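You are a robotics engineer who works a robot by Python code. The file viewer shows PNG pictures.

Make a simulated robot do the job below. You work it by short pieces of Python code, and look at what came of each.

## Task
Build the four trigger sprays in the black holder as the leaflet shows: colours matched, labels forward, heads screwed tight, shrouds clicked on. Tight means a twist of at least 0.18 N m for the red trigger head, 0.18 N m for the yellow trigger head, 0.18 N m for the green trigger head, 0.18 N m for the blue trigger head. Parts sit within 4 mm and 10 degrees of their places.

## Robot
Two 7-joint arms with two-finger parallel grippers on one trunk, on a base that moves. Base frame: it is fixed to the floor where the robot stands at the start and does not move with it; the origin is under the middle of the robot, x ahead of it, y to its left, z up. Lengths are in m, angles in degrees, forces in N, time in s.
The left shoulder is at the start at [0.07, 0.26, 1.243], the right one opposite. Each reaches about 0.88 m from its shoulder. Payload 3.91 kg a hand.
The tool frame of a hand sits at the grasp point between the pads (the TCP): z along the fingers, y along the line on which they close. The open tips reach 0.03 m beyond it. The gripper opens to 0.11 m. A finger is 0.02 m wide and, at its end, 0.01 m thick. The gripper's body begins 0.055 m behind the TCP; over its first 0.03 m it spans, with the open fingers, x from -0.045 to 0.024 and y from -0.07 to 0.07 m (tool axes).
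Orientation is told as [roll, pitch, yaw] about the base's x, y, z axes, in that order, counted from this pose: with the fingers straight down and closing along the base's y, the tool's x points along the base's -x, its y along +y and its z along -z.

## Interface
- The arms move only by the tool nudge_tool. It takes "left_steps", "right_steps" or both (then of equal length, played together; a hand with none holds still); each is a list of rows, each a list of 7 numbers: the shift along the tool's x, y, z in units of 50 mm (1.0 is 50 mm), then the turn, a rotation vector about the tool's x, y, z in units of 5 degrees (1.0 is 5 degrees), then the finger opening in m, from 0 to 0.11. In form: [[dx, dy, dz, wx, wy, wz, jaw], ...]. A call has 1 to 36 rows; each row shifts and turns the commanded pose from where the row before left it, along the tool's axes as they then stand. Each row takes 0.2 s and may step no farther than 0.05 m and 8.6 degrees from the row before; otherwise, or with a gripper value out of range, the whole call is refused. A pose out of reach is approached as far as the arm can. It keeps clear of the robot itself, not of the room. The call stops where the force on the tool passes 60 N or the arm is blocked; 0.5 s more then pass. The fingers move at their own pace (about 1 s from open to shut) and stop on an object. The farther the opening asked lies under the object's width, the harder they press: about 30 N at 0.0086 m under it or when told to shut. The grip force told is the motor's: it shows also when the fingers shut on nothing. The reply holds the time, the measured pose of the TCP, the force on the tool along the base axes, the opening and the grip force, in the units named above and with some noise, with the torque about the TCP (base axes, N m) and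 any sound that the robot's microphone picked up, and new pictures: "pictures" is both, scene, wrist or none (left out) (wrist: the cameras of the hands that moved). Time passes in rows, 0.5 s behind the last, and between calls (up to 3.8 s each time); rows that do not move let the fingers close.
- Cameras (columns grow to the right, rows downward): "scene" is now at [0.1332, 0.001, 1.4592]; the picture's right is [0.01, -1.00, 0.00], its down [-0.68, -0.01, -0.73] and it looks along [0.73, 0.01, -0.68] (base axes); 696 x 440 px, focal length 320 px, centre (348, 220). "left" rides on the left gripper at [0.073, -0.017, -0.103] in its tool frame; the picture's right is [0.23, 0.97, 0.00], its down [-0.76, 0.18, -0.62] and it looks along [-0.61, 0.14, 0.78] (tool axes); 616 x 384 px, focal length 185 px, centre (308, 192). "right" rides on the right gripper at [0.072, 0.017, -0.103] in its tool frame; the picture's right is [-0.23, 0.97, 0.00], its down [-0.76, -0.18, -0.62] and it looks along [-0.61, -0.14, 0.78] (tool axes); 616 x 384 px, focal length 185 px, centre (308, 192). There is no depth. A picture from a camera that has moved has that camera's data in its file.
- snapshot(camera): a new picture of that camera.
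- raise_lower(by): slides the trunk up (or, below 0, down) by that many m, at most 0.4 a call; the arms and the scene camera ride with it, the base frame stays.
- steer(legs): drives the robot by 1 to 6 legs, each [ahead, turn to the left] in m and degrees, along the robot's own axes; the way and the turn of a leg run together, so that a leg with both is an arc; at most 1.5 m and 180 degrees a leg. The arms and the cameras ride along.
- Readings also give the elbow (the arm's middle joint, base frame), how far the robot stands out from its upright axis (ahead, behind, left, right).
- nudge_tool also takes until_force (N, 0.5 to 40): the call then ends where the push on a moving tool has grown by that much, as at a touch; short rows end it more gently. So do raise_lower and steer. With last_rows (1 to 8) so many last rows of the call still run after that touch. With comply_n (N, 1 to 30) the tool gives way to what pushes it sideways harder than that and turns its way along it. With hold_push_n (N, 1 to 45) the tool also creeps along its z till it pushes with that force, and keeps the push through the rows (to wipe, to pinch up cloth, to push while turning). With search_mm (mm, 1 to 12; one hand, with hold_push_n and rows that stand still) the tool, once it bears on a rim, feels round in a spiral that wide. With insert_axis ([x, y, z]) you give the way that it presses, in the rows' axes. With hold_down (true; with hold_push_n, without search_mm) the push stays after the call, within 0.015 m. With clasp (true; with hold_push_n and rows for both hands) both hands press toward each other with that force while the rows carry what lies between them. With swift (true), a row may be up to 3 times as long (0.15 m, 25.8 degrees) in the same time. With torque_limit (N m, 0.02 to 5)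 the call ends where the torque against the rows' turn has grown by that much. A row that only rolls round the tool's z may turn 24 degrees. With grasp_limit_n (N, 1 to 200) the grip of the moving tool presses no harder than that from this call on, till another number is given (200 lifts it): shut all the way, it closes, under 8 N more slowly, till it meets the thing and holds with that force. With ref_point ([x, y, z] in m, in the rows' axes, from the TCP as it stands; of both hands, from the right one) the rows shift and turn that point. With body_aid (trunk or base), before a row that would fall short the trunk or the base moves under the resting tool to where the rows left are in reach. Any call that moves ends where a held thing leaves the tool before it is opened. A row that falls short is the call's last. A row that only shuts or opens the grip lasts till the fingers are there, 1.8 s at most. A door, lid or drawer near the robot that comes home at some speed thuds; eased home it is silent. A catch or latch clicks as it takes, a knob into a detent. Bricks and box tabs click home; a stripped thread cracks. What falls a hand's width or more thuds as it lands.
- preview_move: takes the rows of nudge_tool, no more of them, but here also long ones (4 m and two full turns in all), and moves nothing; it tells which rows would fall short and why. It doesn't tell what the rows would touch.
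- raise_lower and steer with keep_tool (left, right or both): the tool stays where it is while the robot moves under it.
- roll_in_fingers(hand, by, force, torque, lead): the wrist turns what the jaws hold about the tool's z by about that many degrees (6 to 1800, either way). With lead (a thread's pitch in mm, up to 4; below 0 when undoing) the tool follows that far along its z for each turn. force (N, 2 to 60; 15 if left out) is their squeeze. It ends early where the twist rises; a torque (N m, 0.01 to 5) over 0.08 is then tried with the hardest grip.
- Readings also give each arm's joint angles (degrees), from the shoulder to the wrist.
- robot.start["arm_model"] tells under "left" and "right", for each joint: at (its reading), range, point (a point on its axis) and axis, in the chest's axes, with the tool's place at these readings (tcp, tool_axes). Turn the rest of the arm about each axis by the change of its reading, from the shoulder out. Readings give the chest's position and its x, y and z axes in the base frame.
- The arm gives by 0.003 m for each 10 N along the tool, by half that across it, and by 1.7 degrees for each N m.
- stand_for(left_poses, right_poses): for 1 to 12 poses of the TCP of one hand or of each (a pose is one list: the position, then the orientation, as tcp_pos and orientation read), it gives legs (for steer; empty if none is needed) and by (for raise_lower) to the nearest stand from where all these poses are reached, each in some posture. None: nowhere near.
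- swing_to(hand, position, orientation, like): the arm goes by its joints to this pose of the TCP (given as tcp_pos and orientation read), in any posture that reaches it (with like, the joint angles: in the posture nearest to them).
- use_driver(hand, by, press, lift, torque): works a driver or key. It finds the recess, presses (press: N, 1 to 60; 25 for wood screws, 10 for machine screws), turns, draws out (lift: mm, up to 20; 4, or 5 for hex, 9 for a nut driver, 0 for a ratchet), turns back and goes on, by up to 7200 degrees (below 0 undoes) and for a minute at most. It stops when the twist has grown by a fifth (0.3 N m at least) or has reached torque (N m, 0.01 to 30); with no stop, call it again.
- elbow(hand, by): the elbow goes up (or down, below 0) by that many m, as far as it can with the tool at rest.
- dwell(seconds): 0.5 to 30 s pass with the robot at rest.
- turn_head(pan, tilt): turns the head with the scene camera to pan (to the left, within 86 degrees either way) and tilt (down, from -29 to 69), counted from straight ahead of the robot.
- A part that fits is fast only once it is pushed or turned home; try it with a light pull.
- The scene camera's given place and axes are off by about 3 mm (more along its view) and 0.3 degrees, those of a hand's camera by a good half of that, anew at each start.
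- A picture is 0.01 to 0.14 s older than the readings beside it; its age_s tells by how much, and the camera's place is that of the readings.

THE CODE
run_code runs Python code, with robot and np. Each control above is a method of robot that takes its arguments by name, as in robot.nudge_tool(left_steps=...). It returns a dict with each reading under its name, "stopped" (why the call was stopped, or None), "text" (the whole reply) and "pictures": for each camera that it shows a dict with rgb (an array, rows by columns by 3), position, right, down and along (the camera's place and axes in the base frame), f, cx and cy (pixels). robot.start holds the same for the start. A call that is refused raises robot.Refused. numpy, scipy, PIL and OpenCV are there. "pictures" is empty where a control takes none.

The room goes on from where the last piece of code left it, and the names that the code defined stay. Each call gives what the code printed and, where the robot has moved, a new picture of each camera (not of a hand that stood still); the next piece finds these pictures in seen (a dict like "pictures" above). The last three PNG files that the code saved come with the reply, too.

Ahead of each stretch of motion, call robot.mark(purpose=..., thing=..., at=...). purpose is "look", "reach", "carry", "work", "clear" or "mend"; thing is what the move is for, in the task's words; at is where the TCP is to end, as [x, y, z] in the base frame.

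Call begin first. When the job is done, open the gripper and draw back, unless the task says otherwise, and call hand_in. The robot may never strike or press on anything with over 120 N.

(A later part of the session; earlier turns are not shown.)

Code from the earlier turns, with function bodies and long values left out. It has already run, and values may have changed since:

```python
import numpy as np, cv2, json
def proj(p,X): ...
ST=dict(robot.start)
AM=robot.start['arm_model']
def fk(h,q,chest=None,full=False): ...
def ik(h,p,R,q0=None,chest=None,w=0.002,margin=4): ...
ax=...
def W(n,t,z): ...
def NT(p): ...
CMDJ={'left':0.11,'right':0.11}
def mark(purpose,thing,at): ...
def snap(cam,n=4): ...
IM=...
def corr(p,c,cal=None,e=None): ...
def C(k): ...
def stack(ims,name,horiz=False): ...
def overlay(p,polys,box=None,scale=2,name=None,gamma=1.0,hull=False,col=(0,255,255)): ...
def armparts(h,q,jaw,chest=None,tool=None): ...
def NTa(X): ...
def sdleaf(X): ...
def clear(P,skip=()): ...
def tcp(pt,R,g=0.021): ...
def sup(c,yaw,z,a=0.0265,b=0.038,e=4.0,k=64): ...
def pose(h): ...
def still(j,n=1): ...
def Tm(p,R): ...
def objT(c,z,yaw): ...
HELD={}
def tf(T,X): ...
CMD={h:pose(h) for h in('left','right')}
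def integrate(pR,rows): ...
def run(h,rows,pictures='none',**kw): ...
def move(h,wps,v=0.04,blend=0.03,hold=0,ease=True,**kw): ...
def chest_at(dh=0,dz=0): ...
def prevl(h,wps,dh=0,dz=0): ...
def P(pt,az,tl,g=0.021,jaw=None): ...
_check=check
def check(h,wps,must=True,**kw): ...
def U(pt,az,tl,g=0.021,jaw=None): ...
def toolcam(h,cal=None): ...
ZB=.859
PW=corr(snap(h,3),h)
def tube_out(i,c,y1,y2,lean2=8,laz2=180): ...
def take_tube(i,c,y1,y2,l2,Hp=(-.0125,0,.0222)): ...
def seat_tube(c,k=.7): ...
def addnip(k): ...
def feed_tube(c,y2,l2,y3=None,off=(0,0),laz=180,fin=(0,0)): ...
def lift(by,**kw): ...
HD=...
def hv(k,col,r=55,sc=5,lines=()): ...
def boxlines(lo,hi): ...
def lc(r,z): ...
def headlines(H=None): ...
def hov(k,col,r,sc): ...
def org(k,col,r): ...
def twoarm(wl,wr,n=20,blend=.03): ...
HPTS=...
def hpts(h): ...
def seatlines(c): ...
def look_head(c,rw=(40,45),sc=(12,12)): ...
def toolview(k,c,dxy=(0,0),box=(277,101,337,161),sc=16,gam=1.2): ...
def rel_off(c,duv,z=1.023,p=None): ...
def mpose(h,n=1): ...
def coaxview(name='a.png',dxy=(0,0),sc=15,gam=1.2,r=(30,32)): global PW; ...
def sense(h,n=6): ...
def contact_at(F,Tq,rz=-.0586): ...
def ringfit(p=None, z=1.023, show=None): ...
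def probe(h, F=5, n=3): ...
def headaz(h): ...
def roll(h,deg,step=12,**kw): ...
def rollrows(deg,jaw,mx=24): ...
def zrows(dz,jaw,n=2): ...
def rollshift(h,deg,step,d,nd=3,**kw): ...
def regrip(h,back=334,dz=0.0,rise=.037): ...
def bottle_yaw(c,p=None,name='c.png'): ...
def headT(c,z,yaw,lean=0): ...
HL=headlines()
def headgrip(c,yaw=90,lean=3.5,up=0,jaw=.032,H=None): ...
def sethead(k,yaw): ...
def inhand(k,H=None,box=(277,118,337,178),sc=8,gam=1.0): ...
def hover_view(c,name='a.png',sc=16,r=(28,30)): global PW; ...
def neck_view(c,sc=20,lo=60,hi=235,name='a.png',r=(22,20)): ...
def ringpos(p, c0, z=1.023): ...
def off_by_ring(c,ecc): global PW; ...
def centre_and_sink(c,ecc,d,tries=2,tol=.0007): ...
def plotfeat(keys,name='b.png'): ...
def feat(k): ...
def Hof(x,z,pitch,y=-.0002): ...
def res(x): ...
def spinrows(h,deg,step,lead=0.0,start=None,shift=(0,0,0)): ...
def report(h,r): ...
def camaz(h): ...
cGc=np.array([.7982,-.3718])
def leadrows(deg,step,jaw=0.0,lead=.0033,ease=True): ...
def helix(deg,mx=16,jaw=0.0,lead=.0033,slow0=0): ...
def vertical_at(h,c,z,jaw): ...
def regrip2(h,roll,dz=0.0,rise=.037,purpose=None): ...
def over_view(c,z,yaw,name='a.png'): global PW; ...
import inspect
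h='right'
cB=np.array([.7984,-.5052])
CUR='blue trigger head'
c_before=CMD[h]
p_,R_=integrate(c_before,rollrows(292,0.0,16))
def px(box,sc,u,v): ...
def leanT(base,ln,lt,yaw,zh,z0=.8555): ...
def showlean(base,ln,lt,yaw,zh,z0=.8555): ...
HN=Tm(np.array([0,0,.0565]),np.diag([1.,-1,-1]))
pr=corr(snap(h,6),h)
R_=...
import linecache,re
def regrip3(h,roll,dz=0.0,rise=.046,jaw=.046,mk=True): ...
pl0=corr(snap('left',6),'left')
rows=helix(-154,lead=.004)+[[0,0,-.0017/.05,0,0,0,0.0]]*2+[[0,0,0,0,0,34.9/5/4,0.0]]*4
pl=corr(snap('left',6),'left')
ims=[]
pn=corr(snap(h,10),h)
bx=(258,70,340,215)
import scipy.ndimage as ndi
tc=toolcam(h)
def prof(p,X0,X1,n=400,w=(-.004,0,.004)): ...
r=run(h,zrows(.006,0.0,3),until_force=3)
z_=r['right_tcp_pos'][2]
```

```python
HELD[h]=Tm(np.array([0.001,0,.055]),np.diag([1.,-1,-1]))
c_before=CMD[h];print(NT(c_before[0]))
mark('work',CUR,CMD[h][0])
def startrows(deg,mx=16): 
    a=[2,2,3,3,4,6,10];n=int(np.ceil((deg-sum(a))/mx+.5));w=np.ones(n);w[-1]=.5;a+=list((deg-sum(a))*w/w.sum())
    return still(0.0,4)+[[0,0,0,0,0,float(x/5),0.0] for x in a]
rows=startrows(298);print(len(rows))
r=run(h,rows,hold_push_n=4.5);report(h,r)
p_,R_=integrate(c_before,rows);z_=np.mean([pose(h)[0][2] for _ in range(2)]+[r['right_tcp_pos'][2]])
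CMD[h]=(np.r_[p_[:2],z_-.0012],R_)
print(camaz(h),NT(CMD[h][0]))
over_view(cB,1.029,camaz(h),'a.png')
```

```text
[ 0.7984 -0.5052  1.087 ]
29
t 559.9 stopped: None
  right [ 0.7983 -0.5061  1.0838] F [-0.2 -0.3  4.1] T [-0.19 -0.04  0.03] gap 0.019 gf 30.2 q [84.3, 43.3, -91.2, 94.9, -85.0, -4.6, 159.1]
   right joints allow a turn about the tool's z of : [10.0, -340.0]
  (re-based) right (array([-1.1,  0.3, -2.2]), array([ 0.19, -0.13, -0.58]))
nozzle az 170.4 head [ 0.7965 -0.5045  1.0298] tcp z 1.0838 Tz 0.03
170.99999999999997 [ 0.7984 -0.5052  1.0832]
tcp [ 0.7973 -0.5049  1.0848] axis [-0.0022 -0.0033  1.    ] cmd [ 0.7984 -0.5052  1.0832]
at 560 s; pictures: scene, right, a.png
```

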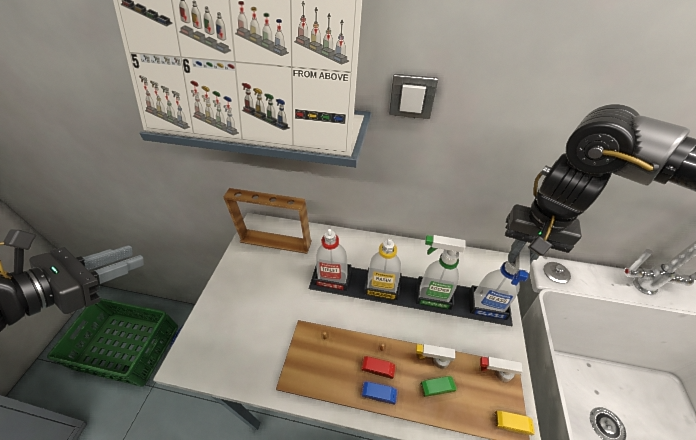

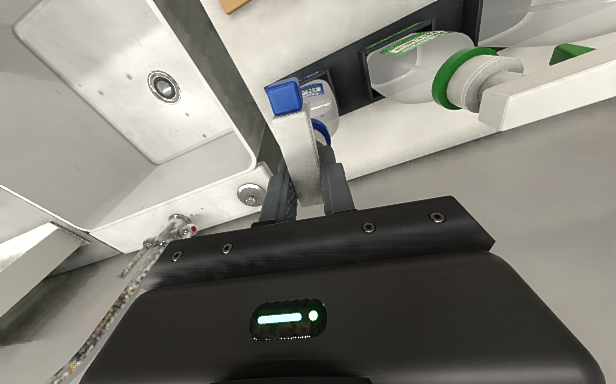

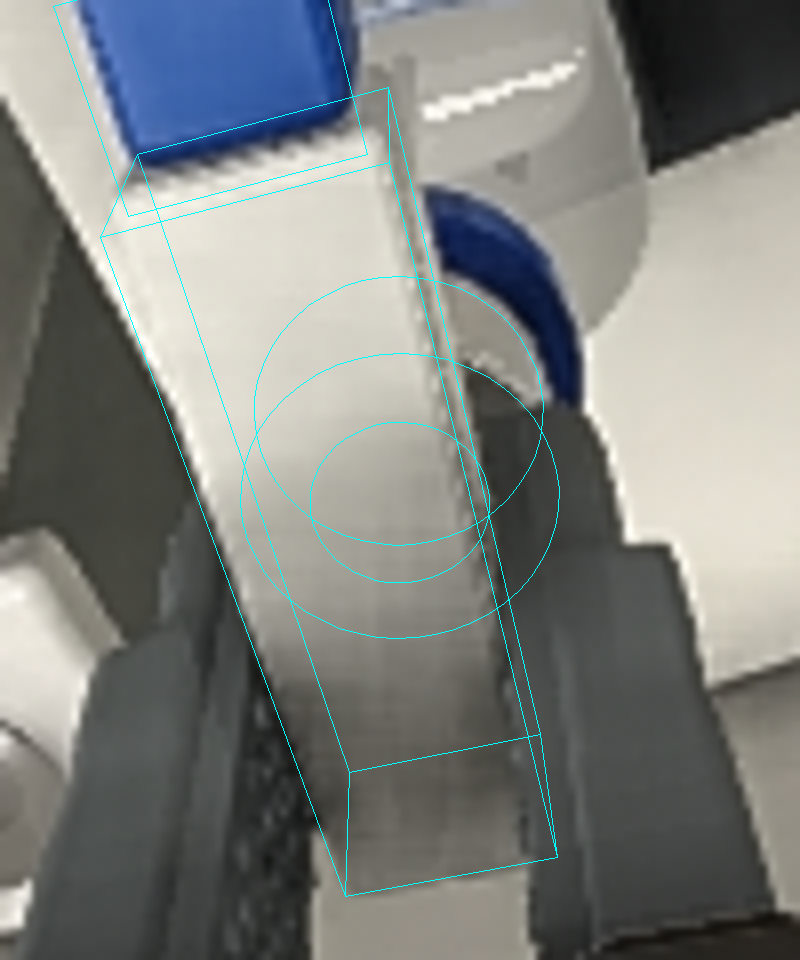

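```python
mark('reach',CUR,CMD[h][0])
r=run(h,still(.046,1)+zrows(-.049,.046)+rollrows(-336,.046));print(camaz(h))
over_view(cB,1.029,171,'a.png')
```

```text
t 564.2 stopped: None
  right [ 0.7992 -0.5039  1.1312] F [0.  0.  0.1] T [ 0.02 -0.03  0.  ] gap 0.0461 gf 0.1 q [110.5, 38.8, -127.4, 101.3, -63.0, 11.0, -169.0]
   right joints allow a turn about the tool's z of : [340.0, 0.0]
  actual-cmd right [0.1 0.4 0.3] [ 0.42 -0.01 -0.08]
147.0
tcp [ 0.7985 -0.5048  1.1325] axis [-0.0001 -0.0073  1.    ] cmd [ 0.7984 -0.5052  1.1322]
at 564 s; pictures: scene, right, a.png
```

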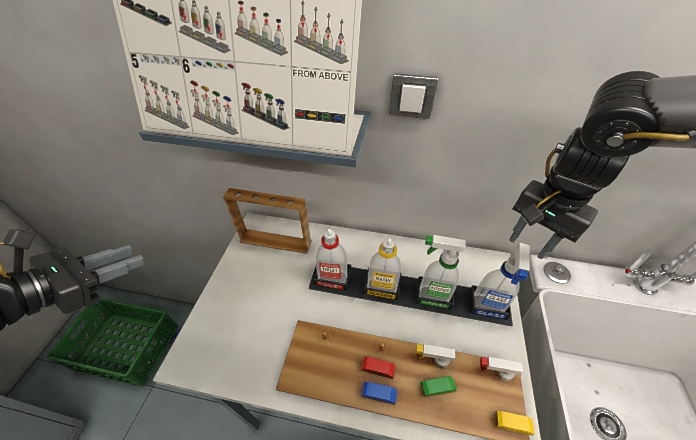

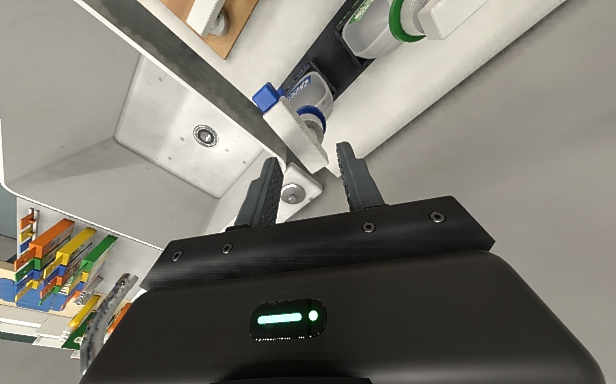

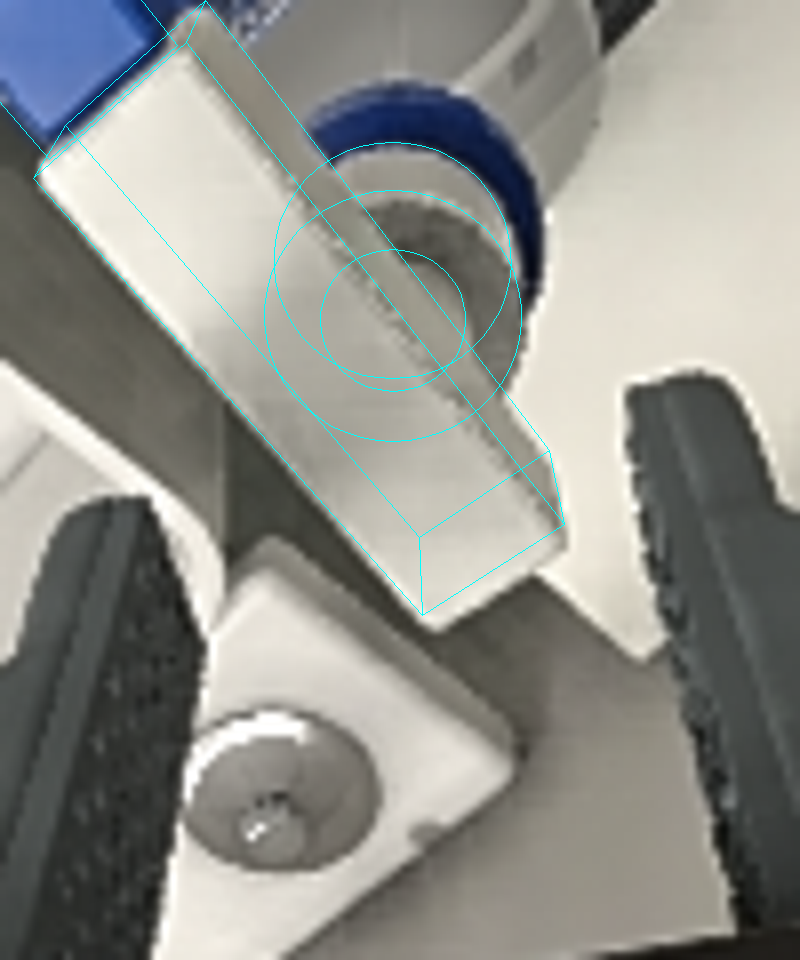

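```python
r=run(h,zrows(.046,.046,3));assert not r['stopped'] and np.linalg.norm(r[h+'_contact_force'])<3.5
mark('work',CUR,CMD[h][0])
r=run(h,still(0.0,1),grasp_limit_n=14);assert .018<r[h+'_finger_gap']<.0215
HELD[h]=HN.copy()
r=run(h,helix(336),swift=True,grasp_limit_n=200,torque_limit=.12);report(h,r);print(camaz(h));assert not r['stopped']
r=regrip3(h,-180)
HELD[h]=Hof(0,.0565,0)
r=run(h,helix(48,mx=8.4)+leadrows(38,1.9),grasp_limit_n=200,torque_limit=.26);report(h,r);print(camaz(h))
```

```text
t 565.2 stopped: None
  right [ 0.799  -0.5053  1.0854] F [ 0.3 -0.8  0. ] T [0.03 0.01 0.02] gap 0.0461 gf 0.1 q [104.8, 38.2, -128.0, 99.1, -59.6, 7.1, -169.9]
   right joints allow a turn about the tool's z of : [350.0, 0.0]
  actual-cmd right [ 0.4 -1.1 -1.2] [ 0.31 -0.04 -0.1 ]
t 567.2 stopped: None
  right [ 0.7987 -0.5042  1.0851] F [ 0.3 -0.6 -0.5] T [-0.05  0.04  0.  ] gap 0.0196 gf 11.5 q [104.8, 38.1, -128.0, 99.0, -59.7, 7.2, -169.9]
   right_mean force : [-0.15, -0.01, 0.15]
   right joints allow a turn about the tool's z of : [350.0, 0.0]
  actual-cmd right [ 1.2 -0.1 -0.3] [ 0.34 -0.   -0.11]
t 572.0 stopped: None
  right [ 0.7979 -0.5043  1.0833] F [-0.5 -0.4 -0.2] T [-0.12  0.02  0.03] gap 0.0194 gf 29.9 q [95.3, 41.7, -110.7, 97.1, -72.5, 1.8, 162.1]
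   right joints allow a turn about the tool's z of : [10.0, -340.0]
  actual-cmd right [-1.3  1.4  0.2] [ 0.06 -0.01  0.01]
nozzle az 171.0 head [ 0.7971 -0.5037  1.0269] tcp z 1.0833 Tz 0.03
171.00000000000006
t 576.0 stopped: None
  right [ 0.798  -0.5044  1.0834] F [-0.3 -0.  -0.5] T [0.   0.   0.01] gap 0.0462 gf 0.1 q [103.6, 38.8, -125.8, 98.7, -61.3, 6.7, -14.4]
   right joints allow a turn about the tool's z of : [190.0, -160.0]
  actual-cmd right [-0.3  0.7  1.4] [ 0.4  -0.09 -0.34]
t 578.0 stopped: None
  right [ 0.7983 -0.5045  1.0829] F [-0.5  0.1  0.3] T [-0.04  0.02 -0.01] gap 0.0195 gf 11.4 q [103.5, 38.7, -125.8, 98.6, -61.3, 6.7, -14.4]
   right_mean force : [-0.01, -0.01, 0.11]
   right joints allow a turn about the tool's z of : [190.0, -160.0]
  actual-cmd right [-0.   0.7  1. ] [ 0.36 -0.05 -0.28]
t 585.4 stopped: stopped in row 25 (right hand): the torque grew by the amount asked; the commanded pose is now the measured one
  right [ 0.799  -0.5046  1.0827] F [-0.2  0.2  0.4] T [-0.01  0.   -0.03] gap 0.0194 gf 30.2 q [97.5, 40.9, -115.6, 97.5, -68.6, 2.8, 62.6]
   right joints allow a turn about the tool's z of : [110.0, -240.0]
   stopped in row 25 (right hand) : the torque grew by the amount asked; the commanded pose is now the measured one
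  (on the line) actual-cmd right [0.6 0.1 0.1] [-0.08 -0.3   0.01]
nozzle az 91.3 head [ 0.7995 -0.5051  1.026 ] tcp z 1.0827 Tz -0.03
-88.72999999999998
at 585 s; pictures: scene, right
```

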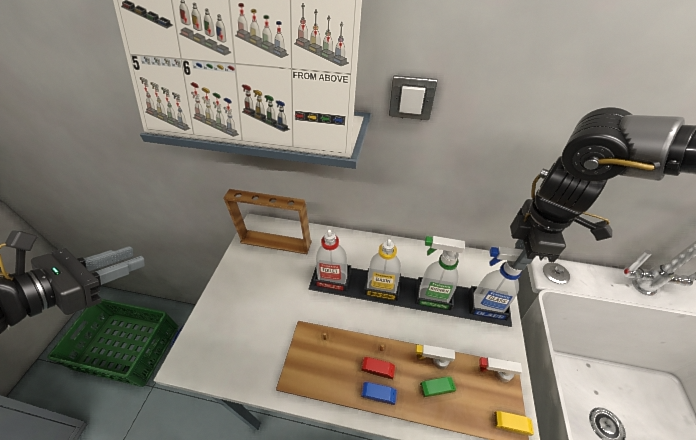

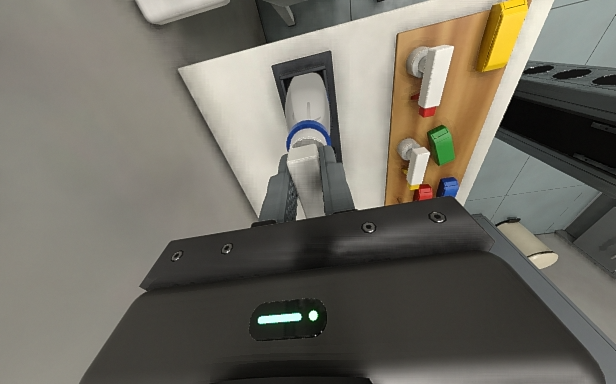

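```python
CMD[h]=(np.mean([pose(h)[0] for _ in range(3)],0),pose(h)[1])
r=run(h,leadrows(4,.4),torque_limit=.25);report(h,r);print(camaz(h))
```

```text
t 587.0 stopped: stopped in row 5 (right hand): the torque grew by the amount asked; the commanded pose is now the measured one
  right [ 0.7987 -0.5055  1.0824] F [-0.2  0.5  0.2] T [-0.02 -0.    0.08] gap 0.0194 gf 30.0 q [97.3, 41.0, -115.4, 97.1, -68.7, 3.0, 63.4]
   right joints allow a turn about the tool's z of : [110.0, -240.0]
   stopped in row 5 (right hand) : the torque grew by the amount asked; the commanded pose is now the measured one
  (on the line) actual-cmd right [ 0.8 -0.3  0.4] [0.11 0.21 0.01]
nozzle az 90.1 head [ 0.8001 -0.5053  1.0264] tcp z 1.0824 Tz 0.08
-89.87813476565736
at 587 s; pictures: scene
```

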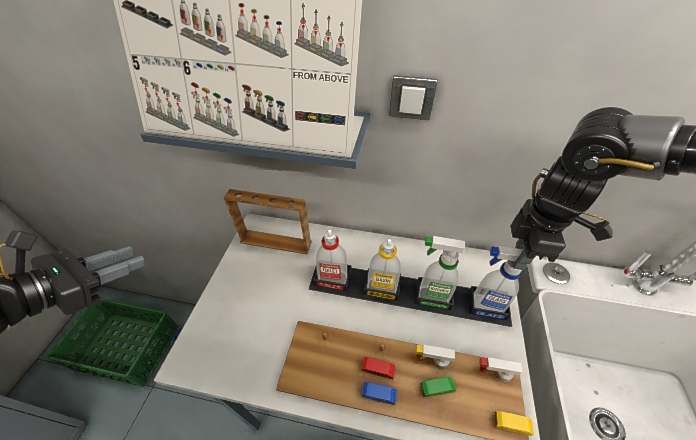

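```python
cR=np.array([.8003,-.1008]);cY=np.array([.7993,-.2366])
sethead('blue',91)
def cone(az,beta,z=1.0317,g=.008,back=0,up=0,sh=(0,0),jaw=None,c=None):
    c=cR if c is None else c
    return P(W(c[0]+sh[0],c[1]+sh[1],z+.049+up),az,beta,g+back,jaw)
SK=('bot_red','nip_red','rng_red')
def scan(beta,azs,chest=None,q0=None,jaw=.02,**kw):
    q=np.array(ST['right_joint angles']) if q0 is None else q0;out=[]
    for az in azs:
        p_,R_,_=cone(az,beta,**kw);q,e,er=ik('right',p_,R_,q,chest,margin=2)
        cl=clear(armparts('right',q,jaw,chest,(p_,R_)),SK);k=min(cl,key=lambda k:cl[k][0])
        print(az,'err',round(e*1000,1),round(er,1),'q',np.round(q).astype(int),{k:(round(v*1000),pk) for k,(v,pk) in cl.items() if v<.03})
    return q
for beta in (50,60):
    print('beta',beta);scan(beta,[106,90,70,40,10,-20,-40,-55,-70,-85])
```

```text
beta 50
106 err 61.5 16.1 q [ 57 -21 -28  29 -55 -20 170] {'shelf': (-10, 'j5'), 'leaflet': (-1, 'j5')}
90 err 56.8 17.2 q [ 49 -21 -26  38 -46 -25 170] {'shelf': (-1, 'cam'), 'leaflet': (12, 'cam')}
70 err 57.3 20.0 q [ 33 -21 -38  65 -14 -40 170] {'shelf': (2, 'cam'), 'leaflet': (15, 'cam')}
40 err 85.3 18.6 q [ 29 -21 -54  74  22 -51 170] {'shelf': (15, 'cam'), 'leaflet': (26, 'cam')}
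10 err 124.2 25.3 q [ 32 -21 -65  77  50 -58 170] {}
-20 err 173.0 35.7 q [ 41 -21 -76  76  81 -74 170] {}
-40 err 187.7 51.2 q [ 39 -21 -72  75  82 -72 170] {}
-55 err 199.5 63.2 q [ 38 -21 -69  76  82 -70 170] {}
-70 err 212.4 75.2 q [ 36 -21 -65  76  82 -68 170] {}
-85 err 226.2 87.1 q [ 35 -21 -62  77  82 -65 170] {'shelf': (24, 'j7')}
beta 60
106 err 57.8 13.4 q [ 57 -21 -27  26 -56 -12 170] {'shelf': (4, 'cam'), 'leaflet': (17, 'cam')}
90 err 50.9 13.0 q [ 50 -21 -25  34 -48 -16 170] {'shelf': (6, 'cam'), 'leaflet': (20, 'cam')}
70 err 49.2 17.2 q [ 33 -21 -35  61 -20 -29 170] {'shelf': (10, 'cam'), 'leaflet': (24, 'cam')}
40 err 75.7 16.9 q [ 27 -21 -52  73  19 -40 170] {}
10 err 114.3 25.5 q [ 29 -21 -64  75  47 -47 170] {}
-20 err 160.0 39.4 q [ 35 -21 -75  75  72 -58 170] {}
-40 err 184.8 52.0 q [ 38 -21 -76  74  82 -63 170] {}
-55 err 196.8 64.1 q [ 36 -21 -73  74  82 -60 170] {}
-70 err 209.8 76.2 q [ 35 -21 -70  74  82 -57 170] {}
-85 err 223.6 88.3 q [ 33 -21 -67  74  82 -54 170] {'shelf': (29, 'cam')}
at 587 s; pictures: none, as the robot has not moved
```

```python
q0=np.array([90,20,-110,80,-60,0,-130.])
for beta in (50,60):
  for dh in (0,22):
    print('beta',beta,'dh',dh);scan(beta,[106,90,70,40,10,-20,-40,-55,-70,-85],chest_at(dh),q0)
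print(AM['right']['range'])
```

```text
beta 50 dh 0
106 err 37.8 7.9 q [  79  -21 -115   35  -15   30 -104] {'shelf': (-8, 'j6'), 'leaflet': (-11, 'j5')}
90 err 22.1 4.2 q [  76  -21 -105   37  -22   15 -104] {'shelf': (-8, 'j6'), 'leaflet': (2, 'j5')}
70 err 11.2 2.0 q [  70  -21  -87   42  -29  -12 -107] {'shelf': (2, 'cam'), 'leaflet': (15, 'cam')}
40 err 23.7 4.9 q [  61  -21  -80   53  -19  -45 -100] {'shelf': (15, 'cam'), 'leaflet': (26, 'cam')}
10 err 57.1 13.8 q [ 58 -21 -82  59 -10 -65 -89] {}
-20 err 95.3 25.4 q [ 57 -21 -81  61  -6 -79 -74] {}
-40 err 121.1 33.2 q [ 55 -21 -78  62  -5 -87 -64] {}
-55 err 140.1 38.8 q [ 54 -21 -75  63  -4 -92 -57] {}
-70 err 158.8 43.8 q [ 52 -21 -72  63  -1 -97 -49] {}
-85 err 177.2 48.0 q [  50  -21  -68   64    3 -102  -42] {'shelf': (24, 'j7')}
beta 50 dh 22
106 err 0.0 0.0 q [  75    8  -90   53  -37   16 -119] {'shelf': (-10, 'fore'), 'leaflet': (-45, 'j5')}
90 err 0.0 0.0 q [  72   12  -86   67  -34   -6 -107] {'shelf': (-10, 'j6'), 'leaflet': (-26, 'j5')}
70 err 0.0 0.0 q [ 69  11 -83  75 -32 -30 -93] {'shelf': (1, 'j5'), 'leaflet': (6, 'j5')}
40 err 0.0 0.0 q [ 63   2 -75  74 -36 -63 -78] {'shelf': (15, 'cam'), 'leaflet': (26, 'cam')}
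10 err 0.0 0.0 q [ 60 -11 -69  57 -28 -86 -71] {}
-20 err 16.5 4.5 q [ 61 -21 -68  39  -5 -96 -74] {}
-40 err 43.2 11.6 q [  61  -21  -63   39   -3 -103  -64] {}
-55 err 62.1 16.4 q [  61  -21  -58   38   -2 -108  -56] {}
-70 err 79.6 20.4 q [  61  -21  -51   37    0 -112  -48] {}
-85 err 90.7 25.0 q [  61  -21  -42   35   -1 -113  -36] {'shelf': (15, 'j6'), 'leaflet': (22, 'j6')}
beta 60 dh 0
106 err 32.7 6.3 q [  75  -21 -114   30   -7   35 -104] {'shelf': (-9, 'j5'), 'leaflet': (-6, 'j5')}
90 err 12.8 2.0 q [  73  -21 -106   33  -13   20 -104] {'shelf': (-4, 'j5'), 'leaflet': (6, 'j5')}
70 err 0.0 0.0 q [  71  -20 -102   43  -13   -6  -96] {'shelf': (10, 'cam'), 'leaflet': (24, 'cam')}
40 err 15.2 2.6 q [  60  -21  -87   53   -5  -44 -104] {}
10 err 55.6 13.0 q [ 59 -21 -91  59   1 -65 -91] {}
-20 err 98.6 25.9 q [ 59 -21 -88  61  -1 -81 -76] {}
-40 err 127.1 34.5 q [ 57 -21 -85  62  -2 -89 -66] {}
-55 err 148.3 40.5 q [ 56 -21 -81  62  -1 -95 -60] {}
-70 err 169.3 46.0 q [  54  -21  -77   62    1 -101  -53] {}
-85 err 190.3 50.5 q [  52  -21  -73   63    4 -106  -47] {'shelf': (29, 'cam')}
beta 60 dh 22
106 err 0.0 0.0 q [  70   11  -85   55  -30   19 -123] {'shelf': (-10, 'j5'), 'leaflet': (-20, 'fore')}
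90 err 0.0 0.0 q [  65   15  -81   70  -24   -5 -114] {'shelf': (-8, 'j5'), 'leaflet': (-4, 'fore')}
70 err 0.0 0.0 q [  61   14  -80   79  -17  -31 -106] {'shelf': (10, 'cam'), 'leaflet': (24, 'cam')}
40 err 0.0 0.0 q [ 60   5 -84  79  -3 -65 -98] {}
10 err 0.0 0.0 q [ 60 -10 -85  60   4 -87 -89] {}
-20 err 20.9 5.7 q [ 62 -21 -78  39  -2 -97 -71] {}
-40 err 50.6 13.6 q [  61  -21  -72   39   -2 -105  -64] {}
-55 err 71.9 18.9 q [  61  -21  -66   38   -1 -110  -57] {}
-70 err 87.8 24.7 q [  61  -21  -58   36    0 -113  -49] {}
-85 err 98.8 30.9 q [  62  -21  -47   33   -2 -113  -38] {'shelf': (29, 'cam')}
[[-66.0, 170.0], [-23.0, 147.0], [-147.0, 147.0], [2.0, 144.0], [-84.0, 84.0], [-115.0, 115.0], [-172.0, 172.0]]
at 587 s; pictures: none, as the robot has not moved
```

```python
ch=chest_at(22)
p_,R_,_=cone(106,50);q,e,er=ik('right',p_,R_,q0,ch,margin=2)
a,A,pts,ax=fk('right',q,ch,True);print(np.round(NTa(np.array(pts)),3),NT(p_),NT(R_[:,2]))
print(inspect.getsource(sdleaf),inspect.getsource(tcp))
```

```text
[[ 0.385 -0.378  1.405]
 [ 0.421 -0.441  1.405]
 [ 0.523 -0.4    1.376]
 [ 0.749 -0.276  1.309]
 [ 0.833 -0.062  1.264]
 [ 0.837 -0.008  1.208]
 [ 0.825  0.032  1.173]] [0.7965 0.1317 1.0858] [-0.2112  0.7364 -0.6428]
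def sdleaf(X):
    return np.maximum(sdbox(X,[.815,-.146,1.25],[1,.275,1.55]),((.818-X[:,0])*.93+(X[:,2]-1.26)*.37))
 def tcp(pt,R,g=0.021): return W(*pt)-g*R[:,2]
at 587 s; pictures: none, as the robot has not moved
```

```python
def cone(az,beta,z=1.0317,g=.008,back=0,up=0,sh=(0,0),jaw=None,c=None):
    c=cR if c is None else c
    return P((c[0]+sh[0],c[1]+sh[1],z+.049+up),az,beta,g+back,jaw)
for beta in (50,60):
  for dh in (0,22):
    print('beta',beta,'dh',dh);scan(beta,[106,90,70,40,10,-20,-40,-55,-70,-85],chest_at(dh),q0)
```

```text
beta 50 dh 0
106 err 0.0 0.0 q [  76   10  -92   65  -42   24 -129] {'shelf': (-3, 'cam'), 'leaflet': (10, 'cam')}
90 err 0.0 0.0 q [  72   15  -88   79  -38    4 -115] {'shelf': (-1, 'cam'), 'leaflet': (11, 'cam')}
70 err 0.0 0.0 q [  68   17  -85   90  -34  -21 -100] {'shelf': (-1, 'cam'), 'leaflet': (13, 'cam')}
40 err 0.0 0.0 q [ 62  11 -80  96 -40 -56 -79] {'shelf': (10, 'cam'), 'leaflet': (22, 'cam')}
10 err 0.0 0.0 q [ 50  -1 -68  90 -36 -89 -77] {}
-20 err 0.0 0.0 q [  52  -12  -68   73  -25 -107  -67] {}
-40 err 0.2 0.0 q [  55  -20  -70   56   -9 -113  -66] {}
-55 err 15.7 6.9 q [  55  -21  -71   51    4 -113  -68] {}
-70 err 32.3 14.2 q [  55  -21  -66   49    4 -113  -59] {'shelf': (27, 'cam')}
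-85 err 47.9 20.6 q [  54  -21  -60   46    4 -113  -50] {'shelf': (14, 'j6'), 'leaflet': (23, 'j6')}
beta 50 dh 22
106 err 0.0 0.0 q [  74   46  -94   96  -32   11 -117] {'shelf': (-3, 'cam'), 'leaflet': (10, 'cam')}
90 err 0.0 0.0 q [  71   48  -92  105  -27   -7 -106] {'shelf': (-1, 'cam'), 'leaflet': (11, 'cam')}
70 err 0.0 0.0 q [ 68  47 -91 114 -25 -32 -91] {'shelf': (-1, 'cam'), 'leaflet': (13, 'cam')}
40 err 0.0 0.0 q [ 65  36 -84 117 -54 -66 -48] {'shelf': (10, 'cam'), 'leaflet': (22, 'cam')}
10 err 0.0 0.0 q [  35   19  -48  112  -34 -103  -82] {}
-20 err 20.3 7.4 q [  46   17  -68  100    0 -113  -78] {}
-40 err 48.9 14.7 q [  46   12  -64   88    0 -113  -68] {}
-55 err 42.8 1.2 q [  70  -18  -32    4  -82 -113   15] {'shelf': (1, 'j5'), 'leaflet': (7, 'j5')}
-70 err 42.6 0.5 q [  70  -18  -29    4  -60 -113    4] {'shelf': (-6, 'j5'), 'leaflet': (0, 'j5')}
-85 err 42.7 0.6 q [  70  -18  -31    4  -27 -113  -17] {'shelf': (-8, 'j6'), 'leaflet': (-4, 'j6')}
beta 60 dh 0
106 err 0.0 0.0 q [  72   12  -89   64  -37   30 -132] {'shelf': (4, 'cam'), 'leaflet': (18, 'cam')}
90 err 0.0 0.0 q [  66   18  -84   79  -31    8 -121] {'shelf': (4, 'cam'), 'leaflet': (21, 'cam')}
70 err 0.0 0.0 q [  60   20  -81   92  -23  -19 -112] {'shelf': (11, 'cam'), 'leaflet': (29, 'cam')}
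40 err 0.0 0.0 q [  55   15  -83   99   -7  -57 -107] {}
10 err 0.0 0.0 q [ 60   2 -95  92   4 -88 -90] {}
-20 err 0.0 0.0 q [  58  -12  -92   72    9 -108  -83] {}
-40 err 3.0 1.3 q [  57  -21  -84   53    1 -113  -70] {}
-55 err 22.0 9.8 q [  56  -21  -79   50    2 -113  -65] {}
-70 err 40.3 17.9 q [  56  -21  -73   46    2 -113  -58] {}
-85 err 57.7 25.2 q [  55  -21  -66   44    2 -113  -50] {'shelf': (24, 'cam')}
beta 60 dh 22
106 err 0.0 0.0 q [  68   48  -91   94  -23   18 -121] {'shelf': (4, 'cam'), 'leaflet': (18, 'cam')}
90 err 0.0 0.0 q [  63   51  -88  104  -16   -3 -113] {'shelf': (4, 'cam'), 'leaflet': (21, 'cam')}
70 err 0.0 0.0 q [  58   50  -87  114   -8  -30 -107] {'shelf': (11, 'cam'), 'leaflet': (29, 'cam')}
40 err 0.0 0.0 q [  55   40  -95  119   23  -69 -115] {}
10 err 0.0 0.0 q [  66   25 -107  112   21 -103  -85] {}
-20 err 25.2 8.9 q [  53   18  -81   98    0 -113  -70] {}
-40 err 58.6 15.9 q [  51   11  -74   83    0 -113  -64] {}
-55 err 55.6 0.6 q [  57  -21  -90    8   72 -113 -125] {}
-70 err 42.7 0.5 q [  68  -20  -43    4  -38 -113  -16] {'shelf': (26, 'j5')}
-85 err 42.4 5.1 q [  67  -21  -48    4    0 -113  -43] {'shelf': (7, 'j6'), 'leaflet': (21, 'j6')}
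at 587 s; pictures: none, as the robot has not moved
```

```python
def cone(az,beta,z=1.0317,g=.008,back=0,up=0,sh=(0,0),jaw=None,c=None):
    c=cR if c is None else c
    return U((c[0]+sh[0],c[1]+sh[1],z+.049+up),az,beta,g+back,jaw)
q0=np.array([76,10,-92,65,-42,24,50.])
for beta in (35,42,50):
  for dh in (0,):
    print('beta',beta,'dh',dh);scan(beta,[135,125,115,106,90,70,40,10,-20,-30,-40,-50,-60],chest_at(dh),q0)
```

```text
beta 35 dh 0
135 err 0.0 0.0 q [  90  -10 -128   42  -38   58   39] {'shelf': (-9, 'j6'), 'leaflet': (-10, 'j6')}
125 err 0.0 0.0 q [  90   -4 -120   52  -40   45   47] {'shelf': (-9, 'j6'), 'leaflet': (1, 'j6')}
115 err 0.0 0.0 q [  89    1 -114   60  -40   33   56] {'shelf': (-3, 'j6'), 'leaflet': (8, 'j6')}
106 err 0.0 0.0 q [  88    4 -110   67  -40   24   65] {'shelf': (-1, 'j6'), 'leaflet': (12, 'j6')}
90 err 0.0 0.0 q [  86    8 -105   77  -39    7   80] {'shelf': (3, 'j6'), 'leaflet': (20, 'j6')}
70 err 0.0 0.0 q [  85    9 -103   85  -42  -11   99] {'shelf': (14, 'j6'), 'leaflet': (25, 'j6')}
40 err 0.0 0.0 q [  84    3 -100   87  -55  -33  134] {}
10 err 0.0 0.0 q [ 81  -9 -94  76 -79 -43 170] {}
-20 err 0.0 0.0 q [  47  -21  -37   63  -64 -110  129] {}
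-30 err 0.0 0.0 q [  49  -21  -42   61  -47 -112  126] {}
-40 err 0.0 0.0 q [  51  -21  -49   59  -25 -112  118] {}
-50 err 3.5 1.5 q [  53  -21  -60   55    8 -113  101] {'shelf': (29, 'j6')}
-60 err 12.5 5.4 q [  53  -21  -59   54    8 -113  109] {'shelf': (22, 'j6'), 'leaflet': (28, 'j6')}
beta 42 dh 0
135 err 0.0 0.0 q [  88   -9 -129   38  -32   65   41] {'shelf': (-5, 'j6'), 'leaflet': (6, 'j6')}
125 err 0.0 0.0 q [  88   -2 -119   51  -34   50   48] {'shelf': (2, 'j6'), 'leaflet': (17, 'j6')}
115 err 0.0 0.0 q [  87    3 -113   61  -34   37   57] {'shelf': (11, 'j6'), 'leaflet': (27, 'j6')}
106 err 0.0 0.0 q [  86    7 -109   68  -33   26   64] {'shelf': (17, 'j6')}
90 err 0.0 0.0 q [  84   11 -105   79  -32    7   78] {'shelf': (23, 'j6')}
70 err 0.0 0.0 q [  82   12 -102   88  -33  -15   95] {}
40 err 0.0 0.0 q [ 80   6 -98  92 -49 -42 129] {}
10 err 0.0 0.0 q [ 46  -8 -49  83 -64 -92 112] {}
-20 err 0.0 0.0 q [  48  -17  -50   68  -49 -109  124] {}
-30 err 0.0 0.0 q [  50  -20  -51   62  -44 -112  128] {}
-40 err 0.0 0.0 q [  52  -21  -56   57  -25 -113  122] {}
-50 err 6.1 2.7 q [  54  -21  -66   54    6 -113  106] {}
-60 err 16.3 7.2 q [  54  -21  -64   52    6 -113  112] {}
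beta 50 dh 0
135 err 0.0 0.0 q [  84   -9 -129   33  -24   73   45] {'shelf': (13, 'j6'), 'switch': (26, 'j6'), 'leaflet': (27, 'j6')}
125 err 0.0 0.0 q [  85   -1 -119   48  -27   56   50] {'shelf': (23, 'j6')}
115 err 0.0 0.0 q [  84    6 -113   60  -26   41   57] {}
106 err 0.0 0.0 q [  83   10 -109   68  -25   29   64] {'nip_yellow': (25, 'cam')}
90 err 0.0 0.0 q [  81   15 -105   81  -23    8   75] {'nip_yellow': (20, 'cam')}
70 err 0.0 0.0 q [  78   16 -102   91  -23  -17   89] {}
40 err 0.0 0.0 q [ 73  10 -95  96 -37 -51 115] {}
10 err 0.0 0.0 q [ 51  -1 -67  89 -41 -89 107] {}
-20 err 0.0 0.0 q [  51  -13  -67   72  -30 -108  116] {}
-30 err 0.0 0.0 q [  52  -17  -66   64  -26 -111  120] {}
-40 err 0.2 0.0 q [  55  -21  -70   55  -10 -113  115] {}
-50 err 9.9 4.4 q [  55  -21  -73   52    4 -113  110] {}
-60 err 21.3 9.4 q [  55  -21  -70   50    4 -113  115] {}
at 587 s; pictures: none, as the robot has not moved
```

```python
BETA=47
def Hlean(beta,g=.008,x=0.0):
    p_,R_,_=U((0,0,.049),90,beta,g);return np.linalg.inv(Tm(p_+W(0,x,0),R_))@objT((0,0),0,90)
HL47=Hlean(BETA);print(np.round(HL47,4))
Tp=headT(HD['red'],ZB+.001,90,3.5)@np.linalg.inv(HL47);gpR=(Tp[:3,3],Tp[:3,:3])
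print(NT(gpR[0]),NT(gpR[1][:,2]))
p0,R0=CMD[h]
hov=(gpR[0]-gpR[1][:,2]*.03+[0,0,.02],gpR[1],.04)
w1=[(p0+[0,0,.045],R0,.04),(W(.70,-.53,1.11),U((0,0,0),90,15)[1],.04),(W(.64,-.555,1.0),U((0,0,0),90,38)[1],.04),hov,(*gpR,.04)]
CMDJ[h]=.04
q=check(h,w1,skip=('top_blue','head_red','col_red'),blend=.02)
def hT(c,z,yaw,lean=0): T=headT(c,z,yaw,lean)@np.linalg.inv(HL47);return (T[:3,3],T[:3,:3],0.0)
w2=[(gpR[0]+[0,0,.045],gpR[1],0.0),hT((.655,-.40),1.01,94,2),hT((.69,-.15),1.068,102),hT(cR,1.066,104),hT(cR,1.032,104)]
HP47=HPTS@HL47[:3,:3].T+HL47[:3,3]
CMDJ[h]=.02
q=_check(h,w2,skip=('head_red','col_red')+SK,blend=.02,start=gpR,q0=q,pv=False,held=HP47)
w3=[hT(cR,1.031,a) for a in np.arange(104,-37,-10)]
q=_check(h,w3,skip=SK,blend=0,start=w2[-1][:2],q0=q,pv=False,held=HP47)
CMDJ[h]=0.0
for a in (-26,-36,-46):
    print(a,prevl(h,w1+w2+[hT(cR,1.031,x) for x in np.arange(104,a-1,-10)]))
```

```text
[[-0.682   0.     -0.7314  0.0358]
 [-0.      1.      0.     -0.    ]
 [ 0.7314  0.     -0.682   0.0414]
 [ 0.      0.      0.      1.    ]]
[ 0.6325 -0.5268  0.9147] [ 0.      0.6884 -0.7254]
 near: {'board': (27, 'f1', 1.0), 'sink': (33, 'cam', 1.0), 'rng_blue': (29, 'f1', 0.0), 'bot_blue': (12, 'f1', 0.0)} ikerr 0.0 q [  62.   65. -120.  101.  -11.   15.   35.]
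   every row is in reach
 near: {'shelf': (15, 'motor', 0.88), 'table': (8, 'held', 0.0), 'board': (-2, 'held', 0.0), 'sink': (33, 'cam', 0.0), 'nip_yellow': (31, 'cam', 1.0), 'leaflet': (29, 'motor', 0.92)} ikerr 0.0 q [  83.   10. -107.   70.  -29.   25.   65.]
 near: {'shelf': (32, 'j6', 0.0), 'nip_yellow': (26, 'cam', 0.09)} ikerr 16.8 q [  53.  -22.  -55.   54.  -43. -113.  136.]
-26 every row is in reach
-36 right hand would fall short: row 25 (row 25: the arm would meet the robot's body; short by 0.001 m and 9.0 degrees; another posture of the arm reaches the last pose; with body_aid the robot looks for a place from which the rows are in reach)
-46 right hand would fall short: row 25, 26 (row 25: the arm would meet the robot's body; short by 0.001 m and 9.0 degrees; no clear posture reaches the last pose from here; it does with the tool turned by [9.0, -5.0, 11.0] degrees about the base axes; with body_a
at 587 s; pictures: scene
```

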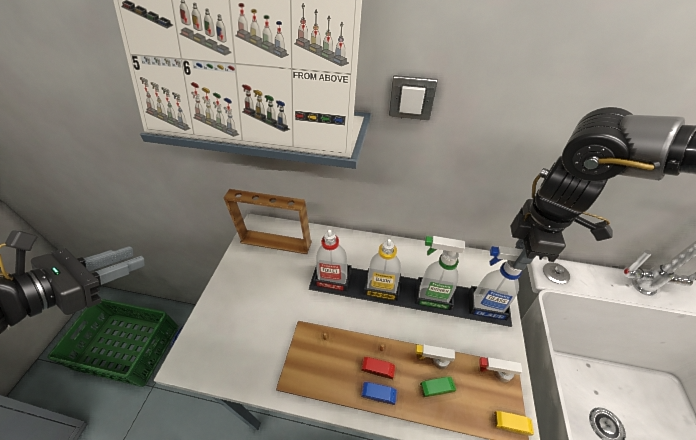

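```python
def limit(beta,dh,hi=120,dz=0):
    azs=list(np.arange(hi,-10,-13))+list(np.arange(-14,-66,-4))
    w=w1[:2]+[cone(hi,beta)]+[cone(a,beta) for a in azs]
    t=prevl(h,w,dh,dz);m=re.search(r'row (\d+)',t)
    return ('all' if t.startswith('every') else (azs[max(0,int(m.group(1))-5)],t[t.find('('):][:70]))
for beta in (40,47,54):
    for dh in (-6,0,6,12,18):
        print(beta,dh,limit(beta,dh))
```

```text
40 -6 (np.int64(3), '(row 14: joint 2, 5, 7 at its end (1 is at the shoulder); short by 0.0')
40 0 (np.int64(16), '(row 13: joint 5, 7 at its end (1 is at the shoulder); short by 0.001 ')
40 6 (np.int64(16), '(row 13: joint 5, 7 at its end (1 is at the shoulder); short by 0.001 ')
40 12 (np.int64(29), '(row 12: joint 5, 7 at its end (1 is at the shoulder); short by 0.001 ')
40 18 (np.int64(29), '(row 12: joint 5, 7 at its end (1 is at the shoulder); short by 0.002 ')
47 -6 (np.int64(-14), "(row 15: the arm would meet the robot's body; short by 0.0 m and 3.0 d")
47 0 (np.int64(-26), "(row 18: the arm would meet the robot's body; short by 0.001 m and 4.0")
47 6 (np.int64(16), '(row 13: joint 5, 7 at its end (1 is at the shoulder); short by 0.002 ')
47 12 (np.int64(29), '(row 12: joint 5, 7 at its end (1 is at the shoulder); short by 0.001 ')
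47 18 (np.int64(29), '(row 12: joint 5, 7 at its end (1 is at the shoulder); short by 0.002 ')
54 -6 (np.int64(-22), "(row 17: the arm would meet the robot's body; short by 0.001 m and 3.0")
54 0 (np.int64(-38), "(row 21: the arm would meet the robot's body; short by 0.001 m and 6.0")
54 6 (np.int64(-30), '(row 19: joint 6 at its end (1 is at the shoulder); short by 0.002 m a')
54 12 (np.int64(-18), '(row 16: joint 6 at its end (1 is at the shoulder); short by 0.001 m a')
54 18 (np.int64(3), '(row 14: joint 6 at its end (1 is at the shoulder); short by 0.002 m a')
at 587 s; pictures: scene
```

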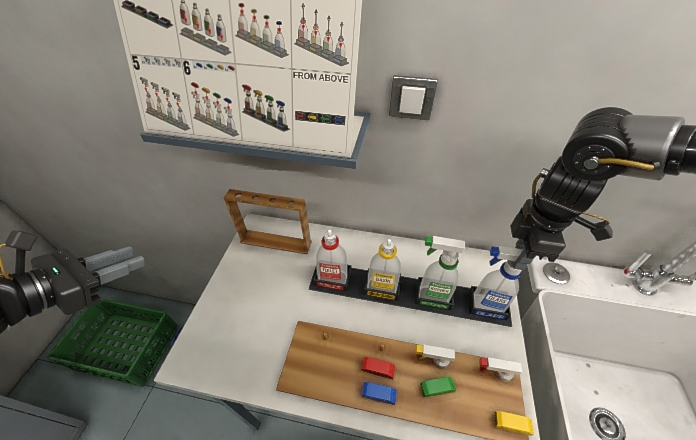

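```python
BETA=51;HI,LO=122,-28
HLb=Hlean(BETA)
def swing(lo,hi,z,b0=BETA,b1=BETA,jaw=.068,BK=.044,UP=.014):
    w=[cone(lo+3,b0,z,back=.02,up=.006,jaw=jaw)]
    azs=np.linspace(lo+12,hi-6,9)
    for i,a in enumerate(azs): w.append(cone(a,b0+(b1-b0)*i/8,z,back=BK,up=UP,jaw=jaw))
    w+=[cone(hi,b1,z,back=.03,up=.008,jaw=jaw),cone(hi,b1,z,jaw=jaw)]
    return w
st=[cone(a,BETA,1.028,jaw=0.0) for a in np.linspace(HI,LO,13)]
sw=swing(LO,HI,1.028)
print(prevl(h,w1[:2]+st+sw))
print(prevl(h,w1[:2]+st[:1]+st[2::3]+st[-1:]+sw[::2]+sw[-1:]+st[2::3]+st[-1:]))
q=q0.copy()
for w in st+sw:
    q,e,er=ik('right',w[0],w[1],q,None,margin=1)
    cl=clear(armparts('right',q,max(w[2],.02),None,w[:2]),SK)
    print(round(e*1000,1),np.round(q).astype(int),{k:(round(v*1000),pk) for k,(v,pk) in cl.items() if v<.03})
```

```text
every row is in reach
every row is in reach
0.0 [  82    1 -108   47  -40   50   41] {'shelf': (28, 'j6')}
0.0 [ 79   9 -99  62 -37  31  52] {'nip_yellow': (21, 'cam')}
0.0 [ 75  14 -94  74 -34  15  62] {'nip_yellow': (16, 'cam')}
0.0 [ 73  17 -92  83 -31  -1  71] {'nip_yellow': (20, 'cam')}
0.0 [ 70  18 -90  90 -30 -17  79] {}
0.0 [ 68  16 -89  94 -30 -32  88] {}
0.0 [ 66  14 -87  96 -32 -47  97] {}
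0.0 [ 63  10 -83  96 -39 -61 106] {}
0.0 [ 56   4 -74  93 -44 -76 109] {}
0.0 [ 52  -1 -70  89 -42 -88 111] {}
0.0 [ 51  -6 -68  82 -38 -98 114] {}
0.0 [  51  -11  -68   75  -33 -105  117] {}
0.0 [  52  -16  -67   65  -28 -110  121] {}
0.0 [  51  -16  -66   70  -29 -113  119] {}
0.0 [  51  -12  -69   83  -21 -114  106] {}
0.0 [  48   -5  -67   95  -27 -105   98] {}
0.0 [ 44   1 -60 103 -33 -94  87] {}
0.0 [ 37   2 -45 106 -49 -80  76] {}
0.0 [ 40   6 -39 104 -66 -61  78] {}
0.0 [ 44   9 -36  98 -70 -42  67] {}
0.0 [ 49  10 -35  86 -75 -24  53] {}
0.0 [ 58   8 -38  67 -81  -9  35] {'shelf': (27, 'body')}
0.0 [ 74   1 -60  36 -83  17  11] {'shelf': (17, 'motor'), 'switch': (29, 'j6')}
0.0 [ 81  -4 -93  29 -71  48  13] {'switch': (22, 'j6')}
0.0 [ 78  -7 -94  27 -67  47  14] {'shelf': (26, 'j6')}
at 587 s; pictures: scene
```

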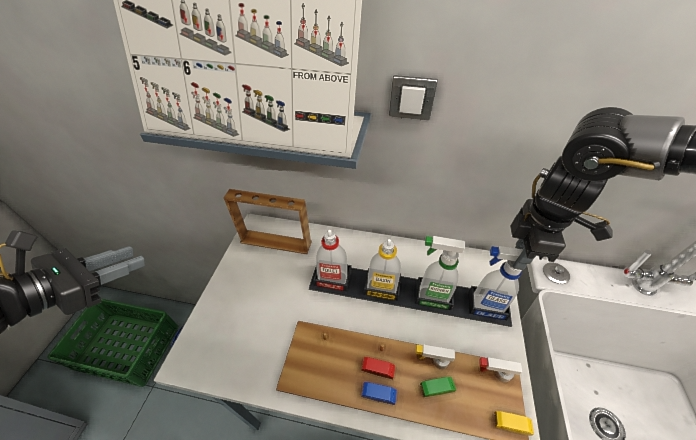

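```python
CMD[h]=(np.mean([pose(h)[0] for _ in range(3)],0),pose(h)[1]);CMDJ[h]=0.0
r=run(h,leadrows(3,1.0),torque_limit=.30);report(h,r)
r=run(h,[[0,0,0,0,0,-.4,0.0]]*2);report(h,r)
HI,LO=117,-30
Tp=headT(HD['red'],ZB+.001,90,3.5)@np.linalg.inv(HLb);gpR=(Tp[:3,3],Tp[:3,:3])
p0,R0=CMD[h]
mark('clear','blue trigger head',p0+[0,0,.045])
r=run(h,still(.04,1)+zrows(-.02,.04,1))
CUR='red trigger head'
hov=(gpR[0]-gpR[1][:,2]*.035+[0,0,.012],gpR[1],.04)
w1=[(p0+[0,0,.05],R0,.04),(W(.71,-.53,1.11),U((0,0,0),90,15)[1],.04),(W(.645,-.565,1.0),U((0,0,0),90,42)[1],.04),hov]
q=check(h,w1,skip=('head_red','col_red'),blend=.02)
mark('reach',CUR,gpR[0])
r=move(h,w1,v=.035,blend=.02)
IM['Q1']=(snap(h,8),h);IM['QS1']=(snap('scene',8),'scene')
Th=headT(HD['red'],ZB+.001,90,3.5)
overlay(C('Q1'),[tf(Th,x) for x in HL],(258,95,358,215),8,'a.png',1.0)
overlay(C('QS1'),[tf(objT(cB,1.025,90),x) for x in HL]+[tf(objT(cGc,1.025,90),x) for x in HL],(410,225,540,330),9,'c.png',.9)
```

```text
t 588.1 stopped: None
  right [ 0.7985 -0.5058  1.0824] F [-0.6 -1.   0.1] T [-0.04  0.    0.27] gap 0.0194 gf 29.5 q [97.1, 41.2, -115.0, 97.2, -68.9, 2.8, 65.8]
   right joints allow a turn about the tool's z of : [110.0, -240.0]
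  actual-cmd right [-1.2 -0.5 -0.6] [ 0.08 -0.03  0.67]
nozzle az 87.8 head [ 0.799  -0.5057  1.0258] tcp z 1.0824 Tz 0.27
t 588.8 stopped: None
  right [ 0.7982 -0.5049  1.0822] F [-0.1  1.3  0.5] T [0.01 0.01 0.01] gap 0.0194 gf 29.4 q [97.2, 41.2, -115.2, 97.5, -68.8, 2.7, 62.6]
   right joints allow a turn about the tool's z of : [110.0, -240.0]
  actual-cmd right [-3.4  0.   0.9] [ 0.15 -0.13 -0.  ]
nozzle az 91.1 head [ 0.7968 -0.5051  1.0272] tcp z 1.0822 Tz 0.01
t 589.9 stopped: None
  right [ 0.7986 -0.5053  1.1028] F [-0.3  0.3 -0.2] T [-0.01  0.02  0.01] gap 0.0403 gf 0.1 q [99.3, 41.6, -114.3, 98.5, -70.8, 4.2, 63.2]
   right joints allow a turn about the tool's z of : [110.0, -240.0]
  actual-cmd right [-2.5 -0.6  0.2] [ 0.09 -0.23 -0.02]
 near: {'top_blue': (6, 'f1', 0.0), 'bot_blue': (32, 'f1', 0.0)} ikerr 0.0 q [  64.   71. -119.  102.  -12.   23.   34.]
   every row is in reach
t 592.6 stopped: None
  right [ 0.6307 -0.5525  0.9485] F [-0.7 -0.3  0.8] T [ 0.02 -0.01  0.02] gap 0.0403 gf 0.0 q [61.7, 71.2, -116.3, 101.8, -13.1, 22.5, 33.3]
   right joints allow a turn about the tool's z of : [140.0, -210.0]
  actual-cmd right [-1.6 -0.   0. ] [-0.05 -0.1  -0.11]
at 593 s; pictures: scene, right, a.png, c.png
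```

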